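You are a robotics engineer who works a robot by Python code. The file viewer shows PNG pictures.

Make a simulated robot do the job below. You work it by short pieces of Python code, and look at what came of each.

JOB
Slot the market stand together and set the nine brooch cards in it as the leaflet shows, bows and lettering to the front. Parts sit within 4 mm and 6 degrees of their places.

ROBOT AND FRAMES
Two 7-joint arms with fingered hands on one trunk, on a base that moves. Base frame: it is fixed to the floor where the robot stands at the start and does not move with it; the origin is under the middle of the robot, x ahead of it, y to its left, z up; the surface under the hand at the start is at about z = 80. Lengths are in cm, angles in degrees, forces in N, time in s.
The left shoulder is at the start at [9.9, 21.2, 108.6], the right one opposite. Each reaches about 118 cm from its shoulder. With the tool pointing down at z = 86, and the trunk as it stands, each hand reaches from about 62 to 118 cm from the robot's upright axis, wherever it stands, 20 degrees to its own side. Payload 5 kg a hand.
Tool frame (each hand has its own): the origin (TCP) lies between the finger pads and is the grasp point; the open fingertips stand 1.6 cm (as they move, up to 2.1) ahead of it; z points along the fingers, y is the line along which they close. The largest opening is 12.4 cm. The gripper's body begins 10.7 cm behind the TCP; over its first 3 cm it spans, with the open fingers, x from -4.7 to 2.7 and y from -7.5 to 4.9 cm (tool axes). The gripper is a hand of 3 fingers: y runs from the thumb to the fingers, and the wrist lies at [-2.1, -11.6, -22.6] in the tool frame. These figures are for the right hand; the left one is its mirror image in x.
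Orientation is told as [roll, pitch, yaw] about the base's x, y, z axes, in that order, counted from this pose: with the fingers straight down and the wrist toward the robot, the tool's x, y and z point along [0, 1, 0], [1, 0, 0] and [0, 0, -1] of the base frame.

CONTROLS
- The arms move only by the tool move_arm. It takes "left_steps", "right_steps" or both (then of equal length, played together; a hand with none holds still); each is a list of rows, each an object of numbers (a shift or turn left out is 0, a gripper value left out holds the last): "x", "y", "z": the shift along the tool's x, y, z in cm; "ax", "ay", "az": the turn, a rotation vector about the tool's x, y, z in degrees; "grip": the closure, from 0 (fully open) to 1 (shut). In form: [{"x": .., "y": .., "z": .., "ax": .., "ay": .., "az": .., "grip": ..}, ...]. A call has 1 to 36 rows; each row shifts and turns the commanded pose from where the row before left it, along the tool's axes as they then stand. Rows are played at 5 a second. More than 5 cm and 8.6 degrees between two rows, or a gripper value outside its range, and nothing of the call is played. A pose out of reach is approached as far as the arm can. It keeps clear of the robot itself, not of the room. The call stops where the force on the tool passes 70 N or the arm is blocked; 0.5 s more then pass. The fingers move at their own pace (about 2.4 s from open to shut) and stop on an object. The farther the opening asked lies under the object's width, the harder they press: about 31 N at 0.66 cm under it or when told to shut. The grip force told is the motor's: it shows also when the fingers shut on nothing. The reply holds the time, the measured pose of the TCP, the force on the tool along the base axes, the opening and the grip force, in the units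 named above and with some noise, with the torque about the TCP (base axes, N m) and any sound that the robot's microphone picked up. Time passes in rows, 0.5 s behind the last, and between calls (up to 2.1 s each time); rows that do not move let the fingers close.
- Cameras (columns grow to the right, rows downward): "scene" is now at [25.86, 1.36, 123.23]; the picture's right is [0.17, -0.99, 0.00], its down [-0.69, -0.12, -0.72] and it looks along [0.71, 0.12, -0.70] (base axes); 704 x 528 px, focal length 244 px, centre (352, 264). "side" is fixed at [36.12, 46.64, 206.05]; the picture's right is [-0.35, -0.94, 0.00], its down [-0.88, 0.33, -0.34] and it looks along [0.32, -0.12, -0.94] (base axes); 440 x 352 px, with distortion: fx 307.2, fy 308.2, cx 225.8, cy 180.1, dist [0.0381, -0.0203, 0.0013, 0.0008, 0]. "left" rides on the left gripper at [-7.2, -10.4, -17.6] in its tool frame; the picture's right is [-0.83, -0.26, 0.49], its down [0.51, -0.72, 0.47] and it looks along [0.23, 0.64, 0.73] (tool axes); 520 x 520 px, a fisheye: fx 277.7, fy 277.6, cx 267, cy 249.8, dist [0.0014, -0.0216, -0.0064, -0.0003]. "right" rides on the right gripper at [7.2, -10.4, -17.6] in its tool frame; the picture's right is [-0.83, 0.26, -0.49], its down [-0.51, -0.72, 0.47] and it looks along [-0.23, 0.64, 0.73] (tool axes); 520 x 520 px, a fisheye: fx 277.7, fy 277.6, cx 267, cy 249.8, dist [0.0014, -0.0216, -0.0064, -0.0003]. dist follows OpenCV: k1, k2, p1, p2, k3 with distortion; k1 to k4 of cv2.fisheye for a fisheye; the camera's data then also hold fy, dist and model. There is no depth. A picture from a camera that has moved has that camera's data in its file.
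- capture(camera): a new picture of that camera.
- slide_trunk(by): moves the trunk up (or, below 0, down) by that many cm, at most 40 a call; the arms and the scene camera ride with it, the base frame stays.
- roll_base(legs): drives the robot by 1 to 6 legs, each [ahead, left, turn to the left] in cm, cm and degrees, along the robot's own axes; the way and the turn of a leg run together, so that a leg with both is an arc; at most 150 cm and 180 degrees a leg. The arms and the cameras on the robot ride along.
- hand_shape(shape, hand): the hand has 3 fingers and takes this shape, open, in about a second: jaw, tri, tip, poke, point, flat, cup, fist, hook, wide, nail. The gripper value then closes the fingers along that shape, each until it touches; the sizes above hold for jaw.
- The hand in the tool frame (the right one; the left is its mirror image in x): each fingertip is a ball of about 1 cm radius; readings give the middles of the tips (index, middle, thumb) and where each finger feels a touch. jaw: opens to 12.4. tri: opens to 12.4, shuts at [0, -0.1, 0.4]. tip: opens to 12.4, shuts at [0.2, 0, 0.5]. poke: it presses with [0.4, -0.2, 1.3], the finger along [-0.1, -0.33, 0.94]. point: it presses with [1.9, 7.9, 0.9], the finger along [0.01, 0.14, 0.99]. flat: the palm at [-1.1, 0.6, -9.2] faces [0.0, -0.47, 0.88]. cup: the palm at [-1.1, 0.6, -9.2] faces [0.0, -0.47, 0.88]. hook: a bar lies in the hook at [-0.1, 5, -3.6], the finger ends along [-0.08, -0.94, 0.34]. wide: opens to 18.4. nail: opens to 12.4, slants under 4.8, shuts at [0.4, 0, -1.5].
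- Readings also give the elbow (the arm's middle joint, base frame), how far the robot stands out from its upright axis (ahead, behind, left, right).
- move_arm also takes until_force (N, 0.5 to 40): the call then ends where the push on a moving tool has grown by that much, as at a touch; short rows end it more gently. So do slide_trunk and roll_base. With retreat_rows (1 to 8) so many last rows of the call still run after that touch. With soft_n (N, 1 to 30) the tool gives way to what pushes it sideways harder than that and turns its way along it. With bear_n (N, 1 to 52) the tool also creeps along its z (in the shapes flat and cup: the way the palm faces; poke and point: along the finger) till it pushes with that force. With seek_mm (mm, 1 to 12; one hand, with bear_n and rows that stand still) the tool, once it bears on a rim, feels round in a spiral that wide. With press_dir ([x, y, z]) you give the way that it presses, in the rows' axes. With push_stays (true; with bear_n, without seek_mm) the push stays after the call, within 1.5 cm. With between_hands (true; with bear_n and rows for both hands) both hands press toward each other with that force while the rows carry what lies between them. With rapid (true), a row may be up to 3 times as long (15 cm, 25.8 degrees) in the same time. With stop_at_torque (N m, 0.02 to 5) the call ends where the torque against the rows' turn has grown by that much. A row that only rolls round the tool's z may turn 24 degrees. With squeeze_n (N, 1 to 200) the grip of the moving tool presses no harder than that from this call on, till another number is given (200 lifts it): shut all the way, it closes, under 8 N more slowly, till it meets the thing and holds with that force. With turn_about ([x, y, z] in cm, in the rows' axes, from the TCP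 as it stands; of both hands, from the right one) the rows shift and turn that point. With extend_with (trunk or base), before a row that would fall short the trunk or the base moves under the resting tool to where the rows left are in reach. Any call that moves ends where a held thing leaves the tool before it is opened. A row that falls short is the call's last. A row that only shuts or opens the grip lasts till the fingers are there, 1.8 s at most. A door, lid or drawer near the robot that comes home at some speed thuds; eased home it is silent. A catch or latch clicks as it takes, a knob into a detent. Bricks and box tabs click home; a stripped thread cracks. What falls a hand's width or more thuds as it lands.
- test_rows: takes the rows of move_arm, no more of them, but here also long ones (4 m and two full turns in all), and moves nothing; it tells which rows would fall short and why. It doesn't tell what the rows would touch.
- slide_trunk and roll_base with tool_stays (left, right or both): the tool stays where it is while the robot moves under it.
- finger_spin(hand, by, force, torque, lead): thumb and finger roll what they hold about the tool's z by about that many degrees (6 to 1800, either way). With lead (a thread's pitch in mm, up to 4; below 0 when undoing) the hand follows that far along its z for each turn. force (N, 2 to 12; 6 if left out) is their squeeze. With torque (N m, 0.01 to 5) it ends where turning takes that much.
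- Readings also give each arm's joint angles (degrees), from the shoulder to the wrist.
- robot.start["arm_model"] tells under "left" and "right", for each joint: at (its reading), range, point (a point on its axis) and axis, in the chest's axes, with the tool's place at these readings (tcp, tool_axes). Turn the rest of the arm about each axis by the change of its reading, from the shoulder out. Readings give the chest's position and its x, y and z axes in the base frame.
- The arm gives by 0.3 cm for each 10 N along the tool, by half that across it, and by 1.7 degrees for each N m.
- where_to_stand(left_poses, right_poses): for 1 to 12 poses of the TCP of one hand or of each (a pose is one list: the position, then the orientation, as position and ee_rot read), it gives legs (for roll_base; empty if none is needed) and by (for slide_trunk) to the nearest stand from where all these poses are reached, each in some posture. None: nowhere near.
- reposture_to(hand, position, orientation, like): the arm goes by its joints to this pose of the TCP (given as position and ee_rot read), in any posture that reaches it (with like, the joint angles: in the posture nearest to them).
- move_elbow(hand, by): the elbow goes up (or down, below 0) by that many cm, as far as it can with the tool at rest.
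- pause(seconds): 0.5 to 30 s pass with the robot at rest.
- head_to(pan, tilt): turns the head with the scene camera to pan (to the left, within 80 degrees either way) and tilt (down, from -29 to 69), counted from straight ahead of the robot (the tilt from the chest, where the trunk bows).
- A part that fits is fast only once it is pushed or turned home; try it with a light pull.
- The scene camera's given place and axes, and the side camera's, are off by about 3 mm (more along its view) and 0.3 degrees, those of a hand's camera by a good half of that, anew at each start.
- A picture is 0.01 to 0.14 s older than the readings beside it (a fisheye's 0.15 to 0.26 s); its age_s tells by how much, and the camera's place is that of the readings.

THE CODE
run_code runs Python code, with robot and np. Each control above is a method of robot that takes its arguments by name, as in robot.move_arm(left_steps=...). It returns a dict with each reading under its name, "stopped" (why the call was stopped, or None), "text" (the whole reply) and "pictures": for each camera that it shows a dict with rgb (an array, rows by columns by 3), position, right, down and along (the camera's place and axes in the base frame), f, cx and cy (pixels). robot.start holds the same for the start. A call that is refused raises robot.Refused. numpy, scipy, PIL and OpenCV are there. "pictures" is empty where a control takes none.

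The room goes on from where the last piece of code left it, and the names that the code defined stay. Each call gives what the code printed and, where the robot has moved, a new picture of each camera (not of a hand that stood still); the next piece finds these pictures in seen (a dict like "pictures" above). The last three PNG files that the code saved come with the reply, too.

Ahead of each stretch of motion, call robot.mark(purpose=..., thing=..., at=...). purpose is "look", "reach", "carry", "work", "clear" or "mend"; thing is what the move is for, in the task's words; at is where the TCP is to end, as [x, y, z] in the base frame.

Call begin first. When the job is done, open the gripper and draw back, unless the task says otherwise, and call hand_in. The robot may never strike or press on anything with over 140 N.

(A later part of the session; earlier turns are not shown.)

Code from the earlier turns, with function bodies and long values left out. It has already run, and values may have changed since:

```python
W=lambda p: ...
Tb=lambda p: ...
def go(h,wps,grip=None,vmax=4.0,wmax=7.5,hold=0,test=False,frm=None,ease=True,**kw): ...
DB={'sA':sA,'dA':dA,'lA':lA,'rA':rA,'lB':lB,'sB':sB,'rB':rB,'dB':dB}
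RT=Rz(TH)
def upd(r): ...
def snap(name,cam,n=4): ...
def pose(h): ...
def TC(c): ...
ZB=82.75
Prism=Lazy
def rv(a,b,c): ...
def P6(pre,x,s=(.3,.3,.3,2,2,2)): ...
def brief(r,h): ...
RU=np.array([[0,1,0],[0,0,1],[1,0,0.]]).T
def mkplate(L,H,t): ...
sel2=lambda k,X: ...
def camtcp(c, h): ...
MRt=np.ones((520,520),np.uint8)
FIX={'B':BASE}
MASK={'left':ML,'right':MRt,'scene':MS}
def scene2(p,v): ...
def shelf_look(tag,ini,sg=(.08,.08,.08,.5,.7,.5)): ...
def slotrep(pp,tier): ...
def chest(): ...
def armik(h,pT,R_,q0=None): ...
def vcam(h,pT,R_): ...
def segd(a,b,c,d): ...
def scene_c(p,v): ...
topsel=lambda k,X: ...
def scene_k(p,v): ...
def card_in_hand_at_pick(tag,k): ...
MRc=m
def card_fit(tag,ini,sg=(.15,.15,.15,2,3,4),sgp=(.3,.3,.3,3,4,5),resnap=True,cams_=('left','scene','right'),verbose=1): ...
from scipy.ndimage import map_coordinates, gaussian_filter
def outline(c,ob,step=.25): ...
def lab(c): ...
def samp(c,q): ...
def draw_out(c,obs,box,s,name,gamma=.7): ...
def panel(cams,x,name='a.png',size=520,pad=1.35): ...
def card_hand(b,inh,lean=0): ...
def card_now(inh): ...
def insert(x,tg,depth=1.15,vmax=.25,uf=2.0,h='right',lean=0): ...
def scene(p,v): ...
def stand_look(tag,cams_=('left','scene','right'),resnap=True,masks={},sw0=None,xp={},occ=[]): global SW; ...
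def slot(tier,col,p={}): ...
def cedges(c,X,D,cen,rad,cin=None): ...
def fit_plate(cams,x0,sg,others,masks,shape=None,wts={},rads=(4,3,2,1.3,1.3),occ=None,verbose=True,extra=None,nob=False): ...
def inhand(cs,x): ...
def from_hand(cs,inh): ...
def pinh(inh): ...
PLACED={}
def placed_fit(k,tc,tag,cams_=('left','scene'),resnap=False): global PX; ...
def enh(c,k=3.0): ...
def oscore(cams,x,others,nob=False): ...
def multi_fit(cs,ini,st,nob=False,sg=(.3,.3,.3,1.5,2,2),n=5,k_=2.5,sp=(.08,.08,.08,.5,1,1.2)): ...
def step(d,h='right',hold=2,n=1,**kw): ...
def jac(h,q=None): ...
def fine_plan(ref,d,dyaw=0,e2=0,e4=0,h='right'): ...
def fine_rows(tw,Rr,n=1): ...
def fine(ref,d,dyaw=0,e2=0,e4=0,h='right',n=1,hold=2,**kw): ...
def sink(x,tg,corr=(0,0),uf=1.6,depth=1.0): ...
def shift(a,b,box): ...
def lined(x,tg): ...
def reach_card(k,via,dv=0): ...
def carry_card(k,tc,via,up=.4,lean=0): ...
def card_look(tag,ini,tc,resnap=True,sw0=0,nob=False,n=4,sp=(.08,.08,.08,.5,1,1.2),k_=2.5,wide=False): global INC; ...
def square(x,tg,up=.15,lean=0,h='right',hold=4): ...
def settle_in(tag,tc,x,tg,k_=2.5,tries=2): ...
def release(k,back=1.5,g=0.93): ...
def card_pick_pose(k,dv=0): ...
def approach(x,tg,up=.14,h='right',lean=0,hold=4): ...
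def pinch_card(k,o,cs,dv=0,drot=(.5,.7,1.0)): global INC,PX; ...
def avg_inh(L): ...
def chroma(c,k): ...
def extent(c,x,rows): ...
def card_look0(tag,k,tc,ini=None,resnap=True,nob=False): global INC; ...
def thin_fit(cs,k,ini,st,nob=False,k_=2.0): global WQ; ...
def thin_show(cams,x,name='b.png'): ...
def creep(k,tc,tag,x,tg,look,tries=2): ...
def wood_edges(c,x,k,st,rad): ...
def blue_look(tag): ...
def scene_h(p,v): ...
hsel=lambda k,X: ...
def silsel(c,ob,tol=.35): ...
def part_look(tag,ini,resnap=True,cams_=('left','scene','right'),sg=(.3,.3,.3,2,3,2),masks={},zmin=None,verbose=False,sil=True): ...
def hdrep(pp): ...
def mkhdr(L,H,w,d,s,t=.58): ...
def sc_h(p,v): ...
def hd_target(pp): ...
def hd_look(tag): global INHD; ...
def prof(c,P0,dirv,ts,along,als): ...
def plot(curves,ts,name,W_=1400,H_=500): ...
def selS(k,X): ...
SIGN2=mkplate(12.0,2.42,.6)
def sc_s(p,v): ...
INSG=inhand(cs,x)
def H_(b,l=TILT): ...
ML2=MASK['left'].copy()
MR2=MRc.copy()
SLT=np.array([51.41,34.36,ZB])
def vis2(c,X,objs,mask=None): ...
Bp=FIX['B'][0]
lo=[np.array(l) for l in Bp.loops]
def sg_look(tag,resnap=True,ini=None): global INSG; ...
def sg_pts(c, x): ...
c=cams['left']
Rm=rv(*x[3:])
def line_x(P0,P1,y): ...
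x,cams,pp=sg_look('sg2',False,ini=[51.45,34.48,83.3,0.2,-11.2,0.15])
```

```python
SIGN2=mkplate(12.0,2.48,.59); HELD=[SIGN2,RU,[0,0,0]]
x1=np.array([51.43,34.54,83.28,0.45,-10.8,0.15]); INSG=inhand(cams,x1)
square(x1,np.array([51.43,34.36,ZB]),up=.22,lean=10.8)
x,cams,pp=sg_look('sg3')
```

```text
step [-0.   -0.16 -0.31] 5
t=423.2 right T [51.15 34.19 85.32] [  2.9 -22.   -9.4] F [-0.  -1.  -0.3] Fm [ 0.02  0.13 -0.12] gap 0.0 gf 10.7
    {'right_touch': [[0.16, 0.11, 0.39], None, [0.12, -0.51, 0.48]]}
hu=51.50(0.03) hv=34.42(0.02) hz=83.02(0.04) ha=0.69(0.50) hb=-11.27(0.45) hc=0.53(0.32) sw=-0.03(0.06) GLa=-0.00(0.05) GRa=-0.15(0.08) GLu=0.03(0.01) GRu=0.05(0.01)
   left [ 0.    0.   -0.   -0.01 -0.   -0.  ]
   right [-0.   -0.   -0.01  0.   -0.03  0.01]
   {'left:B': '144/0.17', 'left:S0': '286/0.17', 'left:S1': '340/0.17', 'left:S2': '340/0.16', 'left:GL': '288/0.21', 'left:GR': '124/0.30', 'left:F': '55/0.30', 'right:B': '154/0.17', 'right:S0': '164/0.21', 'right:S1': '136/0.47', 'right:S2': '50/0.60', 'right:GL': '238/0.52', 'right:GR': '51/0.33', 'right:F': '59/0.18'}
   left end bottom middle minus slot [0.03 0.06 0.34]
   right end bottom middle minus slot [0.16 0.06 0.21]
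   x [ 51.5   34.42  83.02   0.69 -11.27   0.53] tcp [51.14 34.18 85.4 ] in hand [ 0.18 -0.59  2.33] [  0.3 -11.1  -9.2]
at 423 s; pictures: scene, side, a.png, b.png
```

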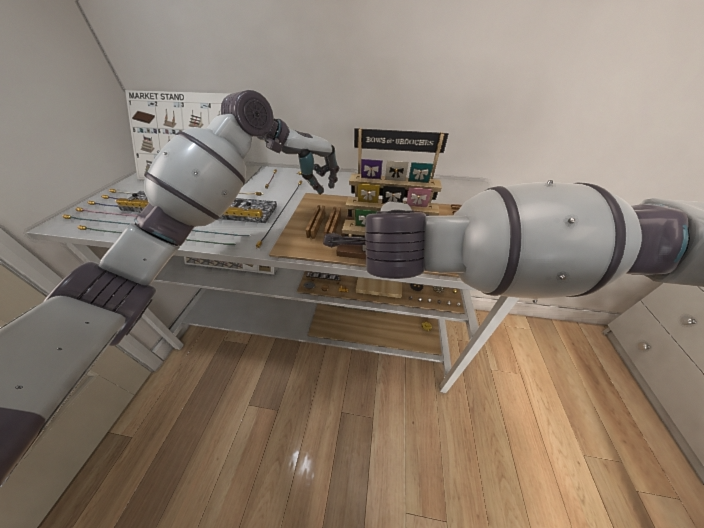

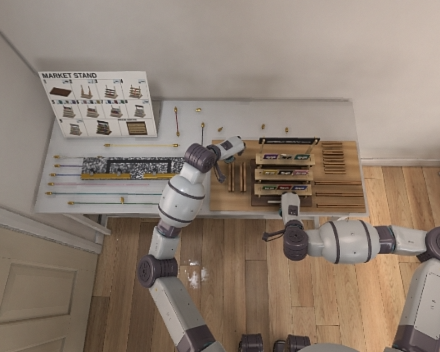

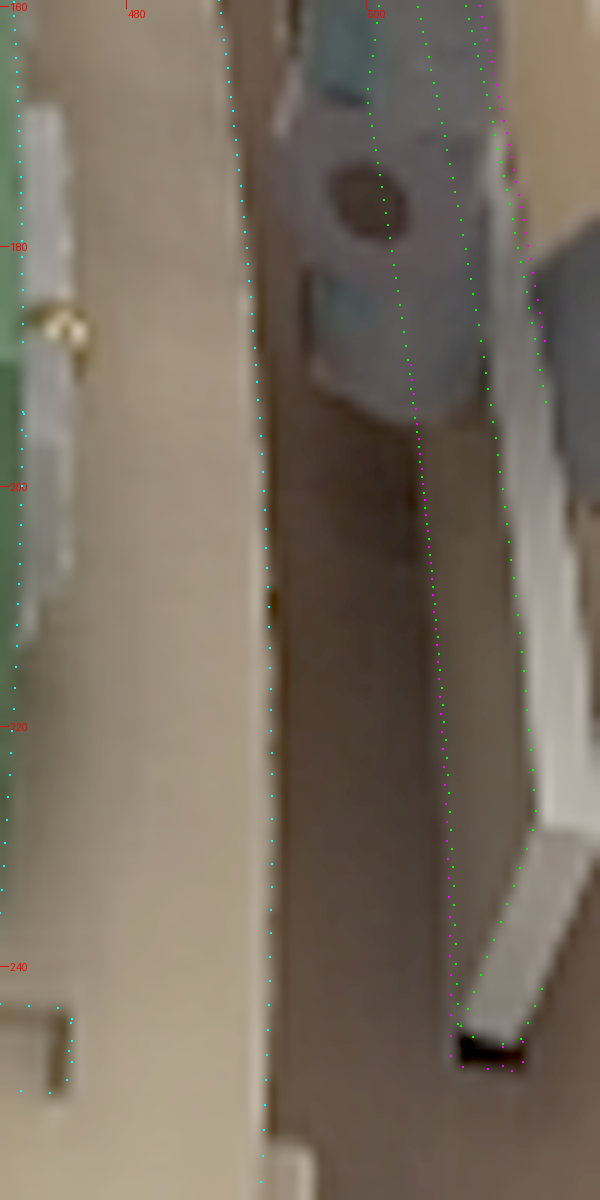

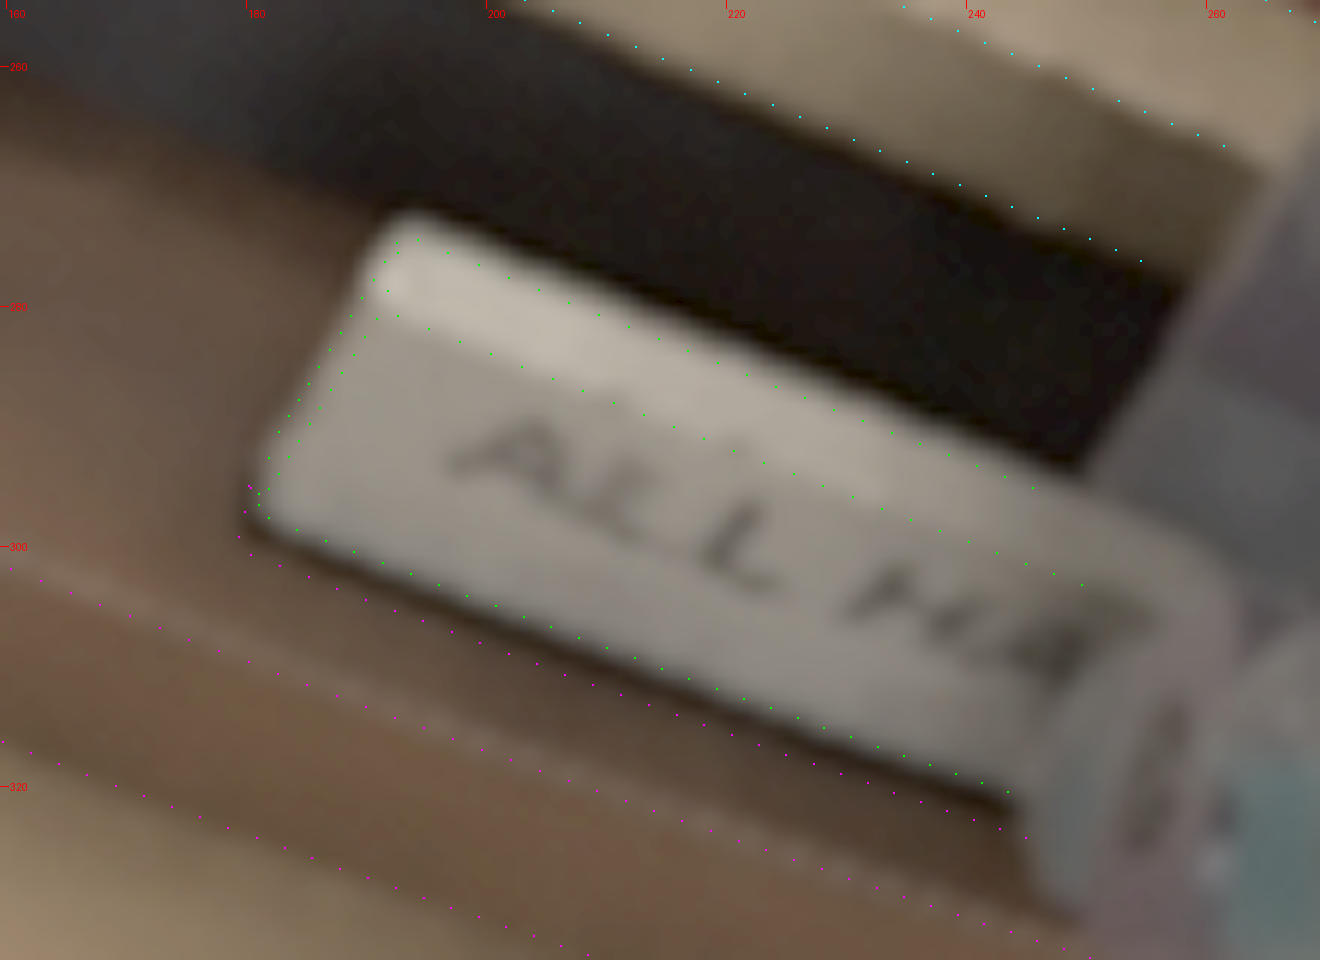

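```python
def edge_res(c,x):
    Rm=rv(*x[3:]); g=np.asarray(c['rgb'],float).mean(2); out=[]
    for s in(1,-1):
        q=proj(c,x[:3]+np.array([[s*.295,t,2.48] for t in np.linspace(-6,6,80)])@Rm.T); vs=np.linspace(-6,6,80); E=[]
        for y in range(int(q[:,1].min())+2,int(q[:,1].max())-1):
            x0=np.interp(y,q[:,1],q[:,0]); v=np.interp(y,q[:,1],vs)
            if (s==1 and v<1.5) or (s==-1 and (v<2.5 or x0>518)): continue
            xs=np.arange(int(round(x0))-2,min(int(round(x0))+3,520)); pr=g[y,xs]; d=np.diff(pr)*s; d=np.clip(d,0,None)
            E.append((v,(d*(xs[:-1]+.5)).sum()/d.sum()-x0))
        E=np.array(E)
        if len(E)>4: k=np.polyfit(E[:,0],E[:,1],1); print('edge',s,'n',len(E),'mean px',E[:,1].mean().round(2),'slope px/cm',k[0].round(3),'-> yaw change',np.degrees(k[0]/8.4).round(2))
edge_res(cams['left'],x)
print(R2e(camtcp(cams['right'],'right')[1]).round(2))
zoom(DB['lsg3'],(495,220,520,255),30,'b.png',5,.6)
```

```text
edge 1 n 32 mean px 0.34 slope px/cm -0.05 -> yaw change -0.34
edge -1 n 13 mean px 0.22 slope px/cm 0.097 -> yaw change 0.66
[  2.91 -22.08  -9.45]
at 423 s; pictures: b.png
```

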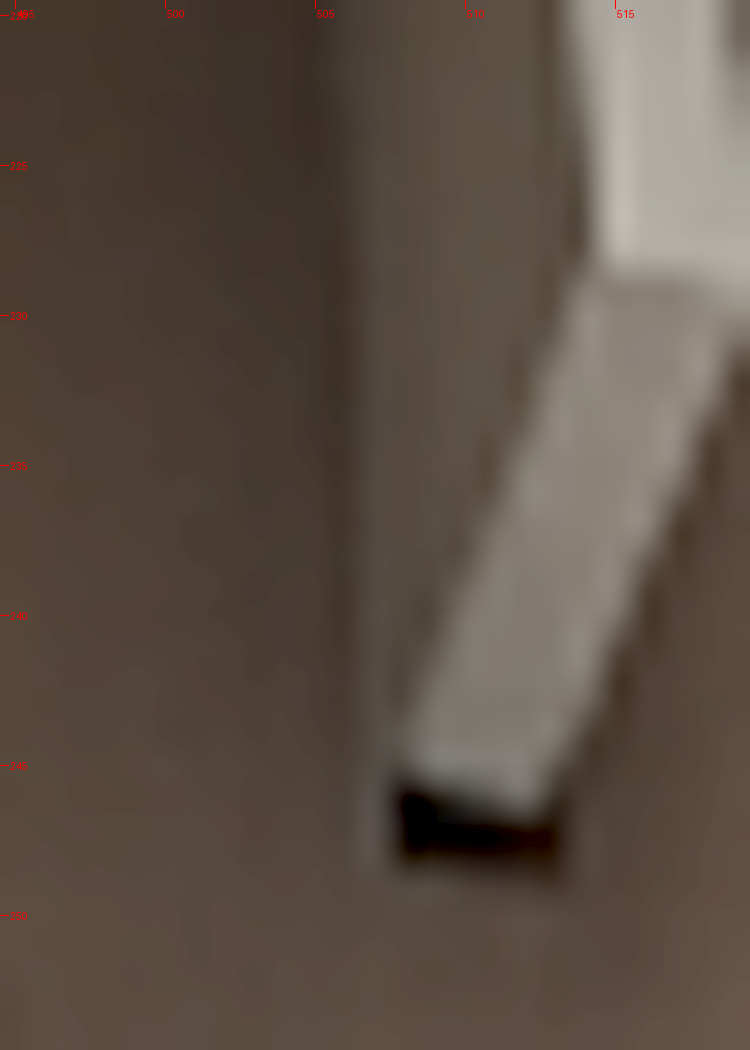

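```python
INSG=inhand(cams,np.array([51.49,34.41,83.02,0.5,-11.5,0.35]))
p0,R0_=pose('right'); p=Tb(p0); R1=RT@rv(-.2,0,-.3)@RT.T@R0_
r=go('right',[(p+[-.09,-.04,-.15],R1),(p+[-.09,-.04,-.45],R1),(p+[-.03,-.04,-.85],R1)],vmax=.11,ease=False,hold=2,until_force=2.0,frm=(p0,R0_))
x,cams,pp=sg_look('sg4')
```

```text
t=425.4 right T [50.99 34.03 84.7 ] [  2.9 -22.1  -9.9] F [ 1.4  0.  -0.1] gap 0.0 gf 11.3 STOP stopped in row 8 (right hand): the force on the tool changed by as much as was asked; the commanded pose now l
    {'right_touch': [[0.23, 0.1, 0.35], None, [0.2, -0.46, 0.58]]}
hu=51.46(0.04) hv=34.38(0.02) hz=82.45(0.04) ha=-0.89(0.57) hb=-12.90(0.75) hc=-0.08(0.34) sw=-0.00(0.06) GLa=0.00(0.05) GRa=-0.12(0.08) GLu=0.03(0.01) GRu=0.05(0.01)
   left [-0.    0.   -0.   -0.   -0.02 -0.  ]
   right [-0.01  0.01  0.02  0.01  0.05 -0.03]
   {'left:B': '137/0.17', 'left:S0': '285/0.18', 'left:S1': '338/0.17', 'left:S2': '343/0.17', 'left:GL': '289/0.20', 'left:GR': '126/0.28', 'left:F': '46/0.17', 'right:B': '144/0.20', 'right:S0': '166/0.32', 'right:S1': '139/0.33', 'right:S2': '46/0.59', 'right:GL': '236/0.46', 'right:GR': '52/0.32', 'right:F': '49/0.42'}
   left end bottom middle minus slot [ 0.07  0.01 -0.4 ]
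   right end bottom middle minus slot [ 0.03  0.02 -0.21]
   x [ 51.46  34.38  82.45  -0.89 -12.9   -0.08] tcp [51.03 34.16 84.76] in hand [ 0.17 -0.51  2.3 ] [ 1.5 -9.2 -9.5]
at 425 s; pictures: scene, right, side, a.png, b.png
```

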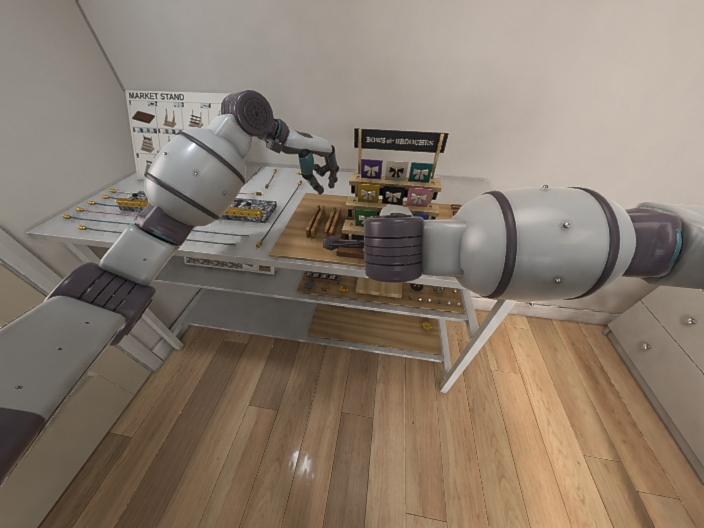

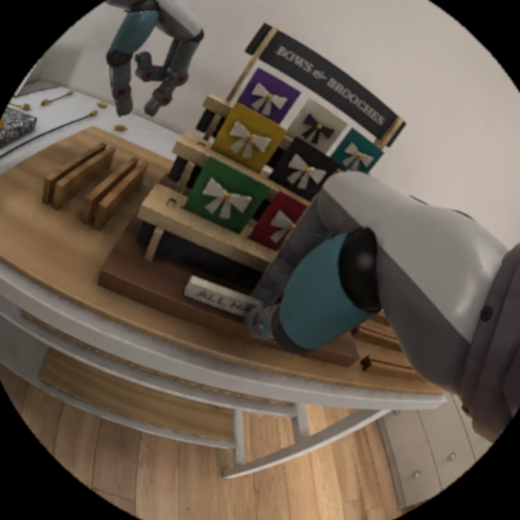

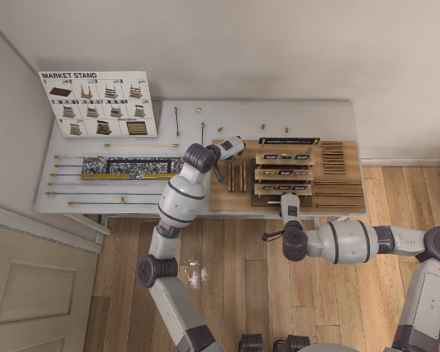

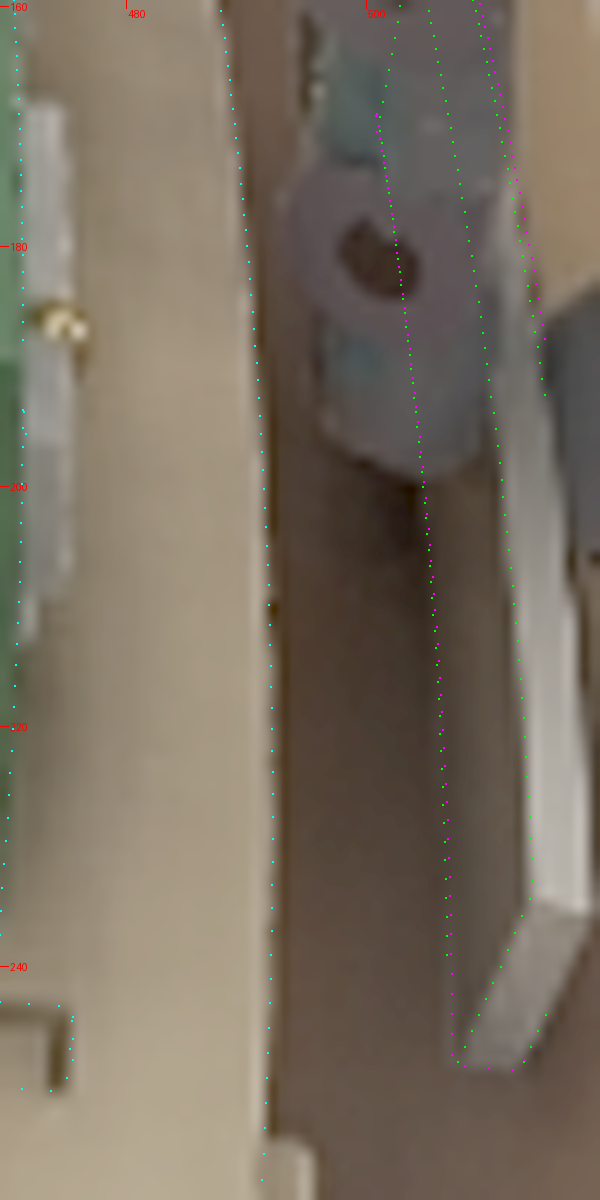

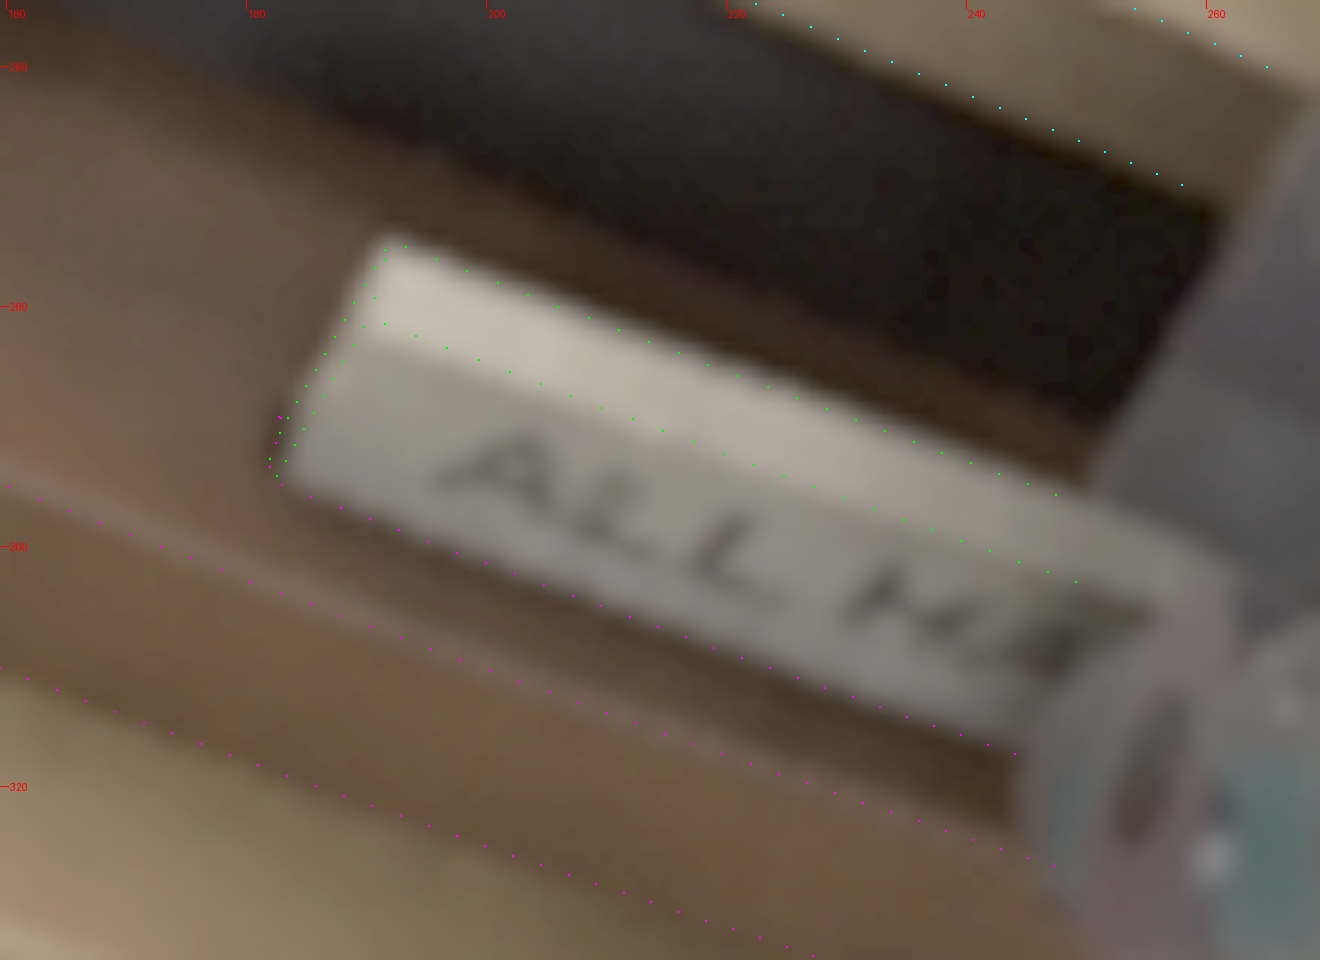

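```python
INSG=inhand(cams,np.array([51.47,34.38,82.45,-1.4,-12.9,-0.08]))
p0,R0_=pose('right'); p=Tb(p0)
r=go('right',[(p+[.13,0,-.15],R0_),(p+[.2,0,-.42],R0_)],vmax=.11,ease=False,hold=3,until_force=3.5,frm=(p0,R0_))
x,cams,pp=sg_look('sg5')
```

```text
t=426.8 right T [51.08 34.02 84.72] [  2.9 -22.   -9.9] F [-0.9 -0.7  0.3] gap 0.0 gf 11.2 STOP stopped in row 4 (right hand): the force on the tool changed by as much as was asked; the commanded pose now l
    {'right_touch': [[0.27, 0.11, 0.47], None, [0.2, -0.44, 0.47]]}
hu=51.48(0.03) hv=34.34(0.02) hz=82.54(0.04) ha=-0.65(0.57) hb=-12.71(0.63) hc=-0.05(0.31) sw=-0.04(0.06) GLa=0.03(0.05) GRa=-0.11(0.08) GLu=0.03(0.01) GRu=0.05(0.01)
   left [-0.    0.   -0.   -0.01 -0.01 -0.  ]
   right [ 0.    0.    0.01 -0.    0.03 -0.  ]
   {'left:B': '144/0.18', 'left:S0': '282/0.18', 'left:S1': '339/0.17', 'left:S2': '339/0.08', 'left:GL': '289/0.21', 'left:GR': '124/0.28', 'left:F': '48/0.08', 'right:B': '139/0.29', 'right:S0': '167/0.31', 'right:S1': '138/0.30', 'right:S2': '41/0.61', 'right:GL': '237/0.45', 'right:GR': '54/0.31', 'right:F': '48/0.44'}
   left end bottom middle minus slot [ 0.08 -0.02 -0.28]
   right end bottom middle minus slot [ 0.06 -0.02 -0.15]
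   x [ 51.48  34.34  82.54  -0.65 -12.71  -0.05] tcp [51.07 34.09 84.71] in hand [ 0.21 -0.48  2.17] [ 1.4 -9.3 -9.5]
at 427 s; pictures: scene, side, a.png, b.png
```

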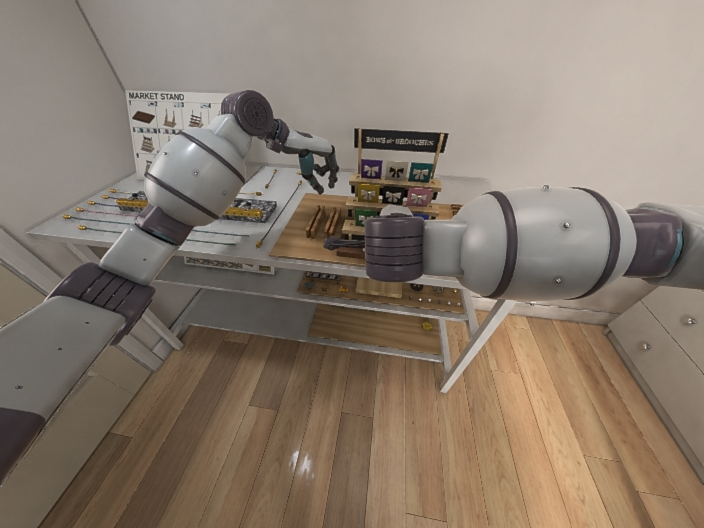

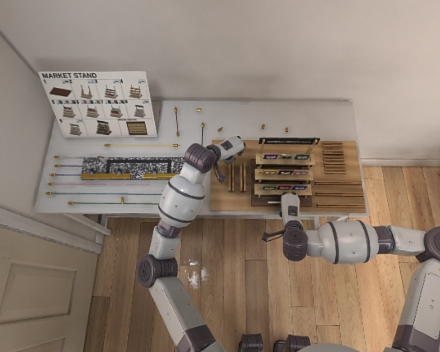

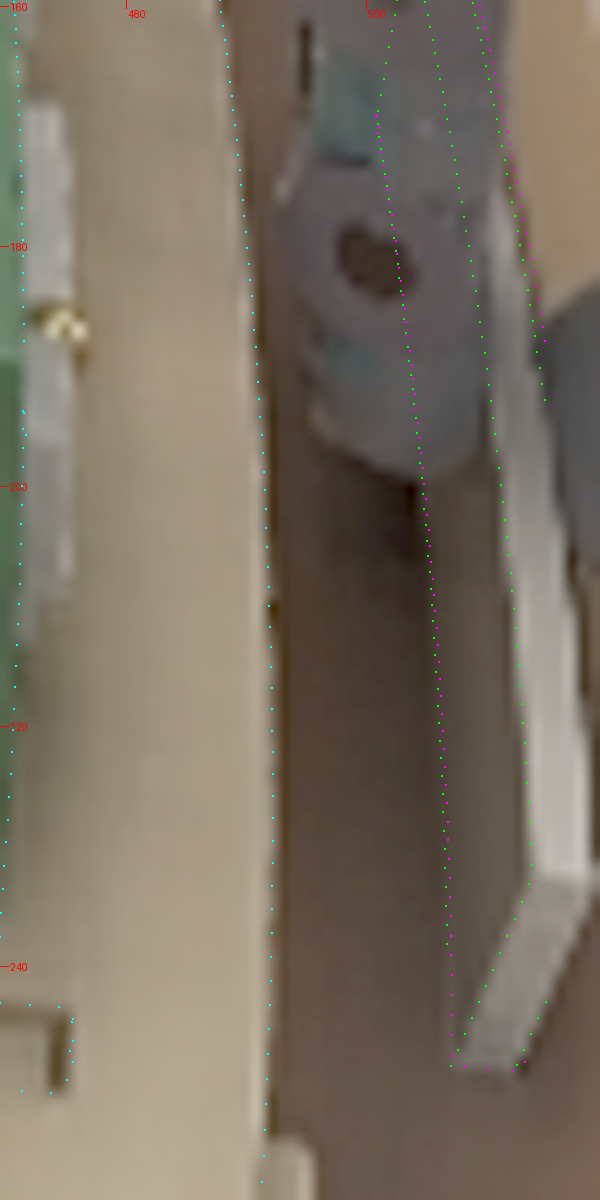

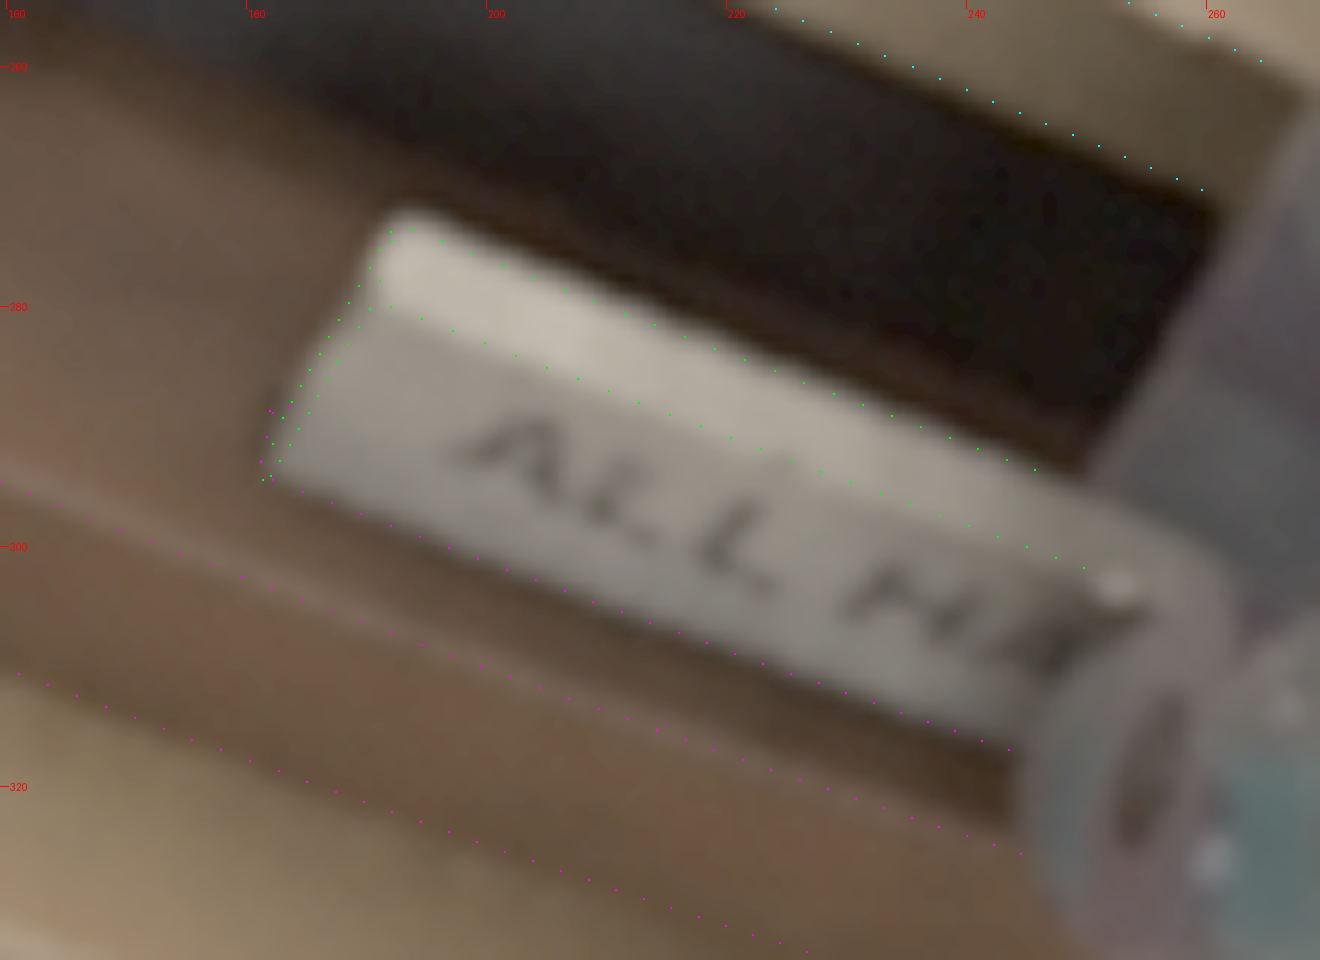

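```python
p0,R0_=pose('right'); p=Tb(p0)
robot.mark(purpose='clear',thing='sign',at=list(W(p+[-4,0,5])))
d=R0_.T@W(np.array([-.12,0,.03]))
r=upd(robot.move_arm(right_steps=[{'grip':0.94,'x':float(d[0]),'y':float(d[1]),'z':float(d[2])},{'x':0.},{'x':0.},{'x':0.}])); brief(r,'right'); print(r['right_fingertips'],r.get('right_touch')); print(r['text'][-300:])
x,cams,pp=sg_look('sg6',ini=[51.44,34.36,82.05,0,-5,0])
```

```text
t=428.0 right T [50.98 34.12 84.67] [  2.9 -22.   -9.9] F [-1.4 -0.8 -0.3] Fm [ 0.13  0.04 -0.32] gap 0.91 gf 0.1
    {'right_touch': [[0.64, 3.14, -0.97], None, None]}
[[0.35, 1.12, 0.46], [-1.16, -0.35, -7.12], [0.12, -1.64, 0.32]] [[0.64, 3.14, -0.97], None, None]
s z of: [270.0, -90.0]
trunk travel left (down, up): [-27.5, 28.8]
robot x, y, heading: [-6.58, 39.69, -22.2]
stands out: [95.0, 29.7, 57.8, 51.3]
chest position: [0.93, 36.6, 109.81]
chest axes: [[0.747, -0.3066, -0.5899], [0.3797, 0.9251, 0.0], [0.5457, -0.224, 0.8075]]
head pan, tilt: [9.6, 44.3]
hu=51.42(0.03) hv=34.47(0.02) hz=82.22(0.04) ha=-0.04(0.51) hb=-8.73(0.72) hc=-0.12(0.29) sw=0.08(0.06) GLa=-0.09(0.05) GRa=-0.19(0.08) GLu=0.03(0.01) GRu=0.06(0.01)
   left [ 0.  0. -0. -0.  0. -0.]
   right [ 0.03  0.02 -0.02 -0.02 -0.01 -0.02]
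   {'left:B': '134/0.18', 'left:S0': '288/0.07', 'left:S1': '335/0.08', 'left:S2': '340/0.17', 'left:GL': '293/0.20', 'left:GR': '119/0.21', 'left:F': '52/0.17', 'right:B': '130/0.32', 'right:S0': '165/0.25', 'right:S1': '117/0.32', 'right:S2': '38/0.57', 'right:GL': '240/0.52', 'right:GR': '52/0.23', 'right:F': '46/0.20'}
   left end bottom middle minus slot [ 0.02  0.11 -0.53]
   right end bottom middle minus slot [-0.01  0.11 -0.52]
   x [51.42 34.47 82.22 -0.04 -8.73 -0.12] tcp [50.96 34.21 84.7 ] in hand [ 0.22 -0.56  2.46] [  1.4 -13.4  -9.4]
at 434 s; pictures: scene, right, side, a.png, b.png
```

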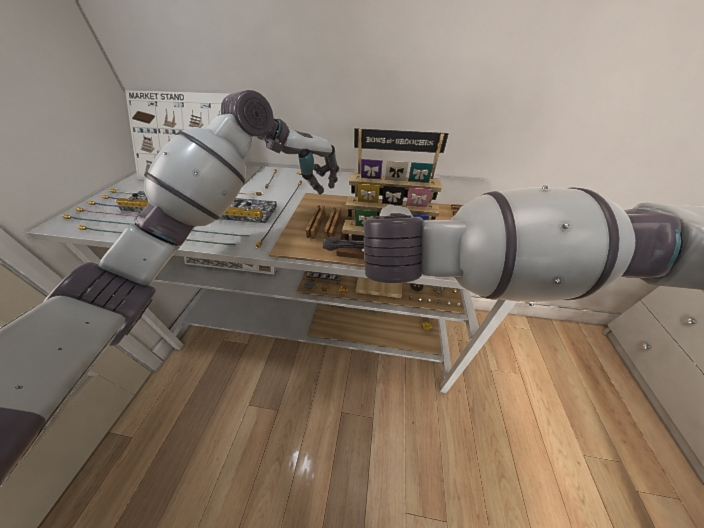

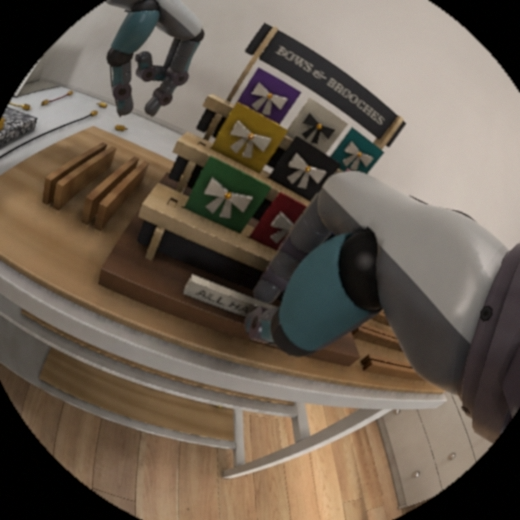

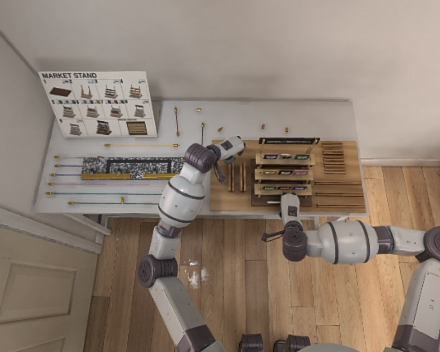

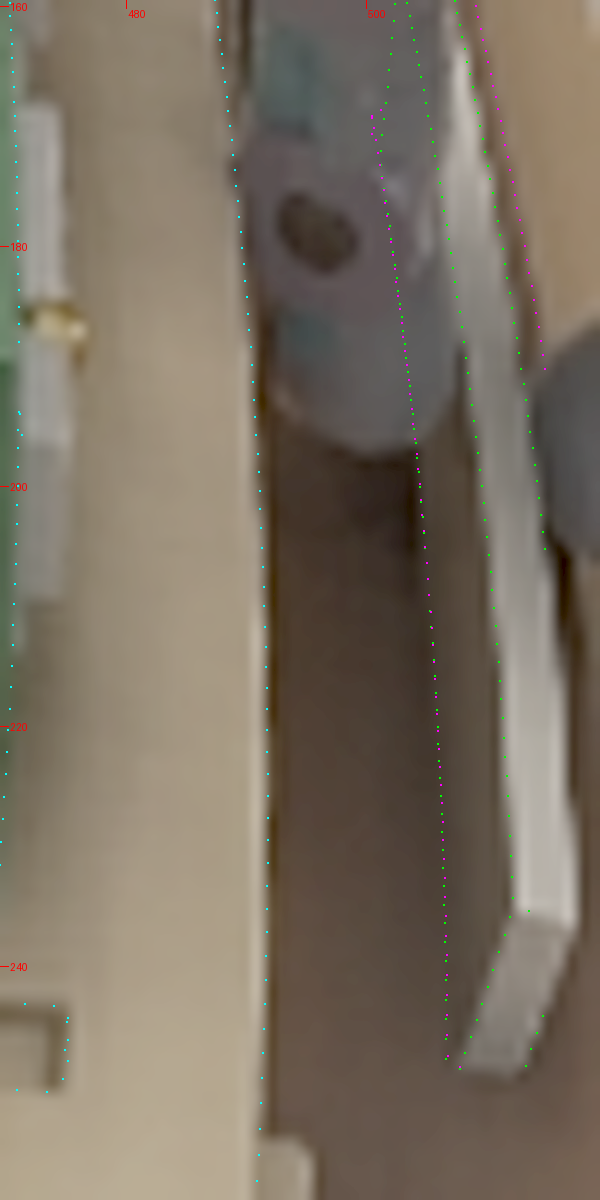

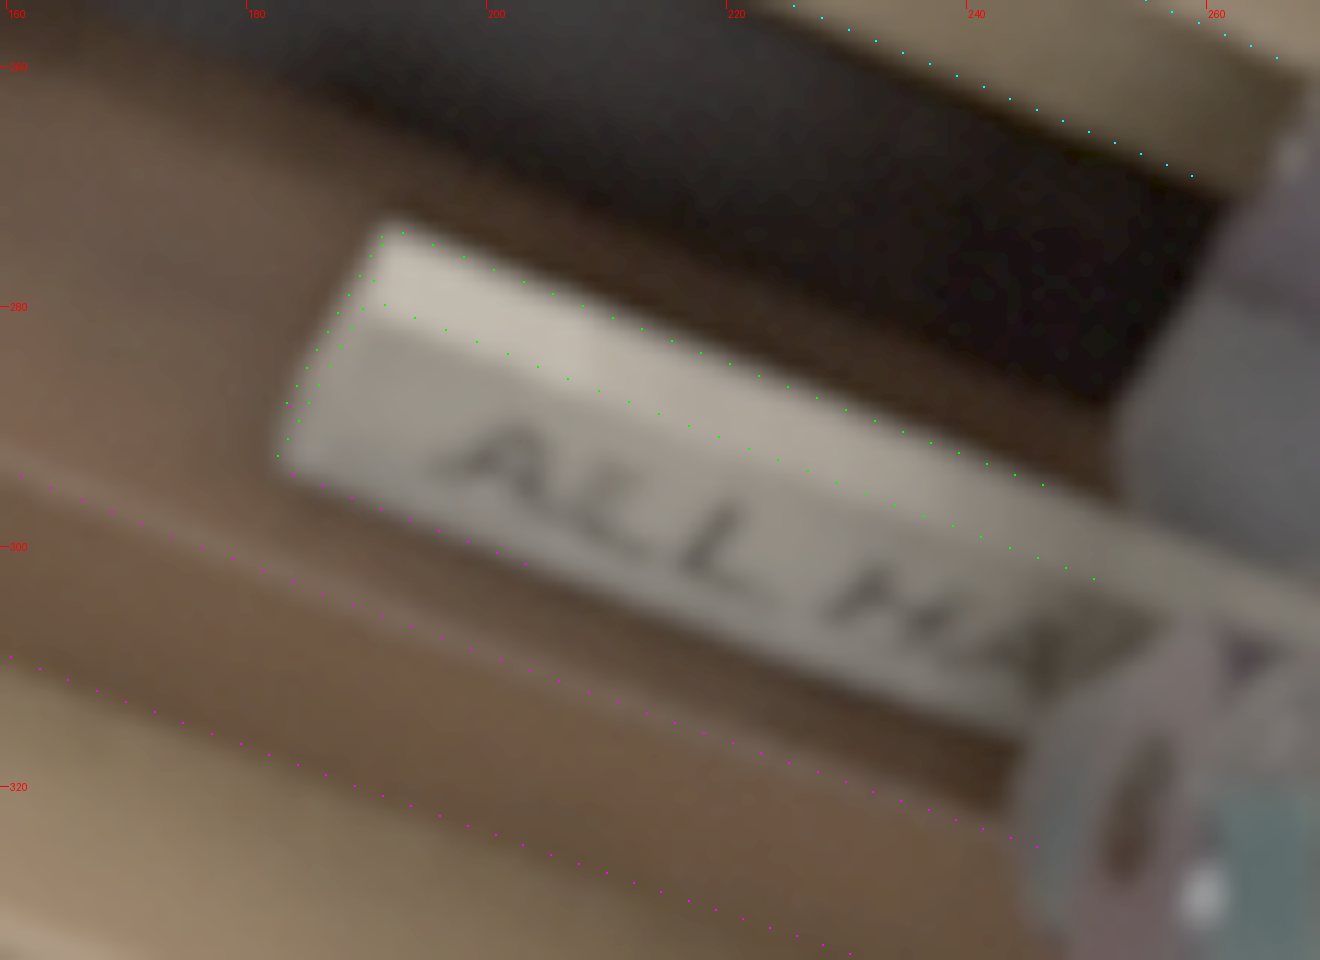

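```python
p0,R0_=pose('right'); p=Tb(p0)
r=go('right',[(p+[-.15,0,.7],R0_),(p+[-.45,0,1.9],R0_),(p+[-1.6,0,3.2],R0_)],vmax=.55,ease=False,hold=2,until_force=4,frm=(p0,R0_))
ML2=MASK['left'].copy(); ML2[:178,489:]=0
MR2=MRc.copy()&MRt
x,cams,pp=sg_look('sg7',ini=[51.41,34.40,82.0,0,-1,0])
```

```text
t=439.1 right T [49.3  34.15 87.9 ] [  3.  -21.9 -10. ] F [ 0.4 -0.5  1.1] Fm [ 0.14 -0.15  0.05] gap 0.81 gf 0.2
hu=51.58(0.08) hv=34.47(0.03) hz=81.77(0.03) ha=-0.07(0.45) hb=-0.11(1.83) hc=-0.02(0.28) sw=0.03(0.06) GLa=-0.12(0.06) GRa=-0.13(0.08) GLu=0.02(0.01) GRu=0.05(0.01)
   left [ 0.    0.01 -0.   -0.01  0.   -0.01]
   right [-0.    0.02 -0.02 -0.03 -0.04 -0.03]
   {'left:B': '163/0.18', 'left:S0': '318/0.08', 'left:S1': '337/0.17', 'left:S2': '341/0.17', 'left:GL': '289/0.20', 'left:GR': '145/0.20', 'left:F': '66/0.20', 'right:B': '177/0.33', 'right:S0': '174/0.23', 'right:S1': '154/0.41', 'right:S2': '72/0.41', 'right:GL': '248/0.45', 'right:GR': '43/0.18', 'right:F': '36/0.07'}
   left end bottom middle minus slot [ 0.17  0.11 -0.99]
   right end bottom middle minus slot [ 0.17  0.11 -0.97]
   x [51.58 34.47 81.77 -0.07 -0.11 -0.02] tcp [49.3  34.22 88.04] in hand [ 0.31 -0.32  6.66] [  2.9 -22.  -10. ]
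at 439 s; pictures: scene, right, side, a.png, b.png
```

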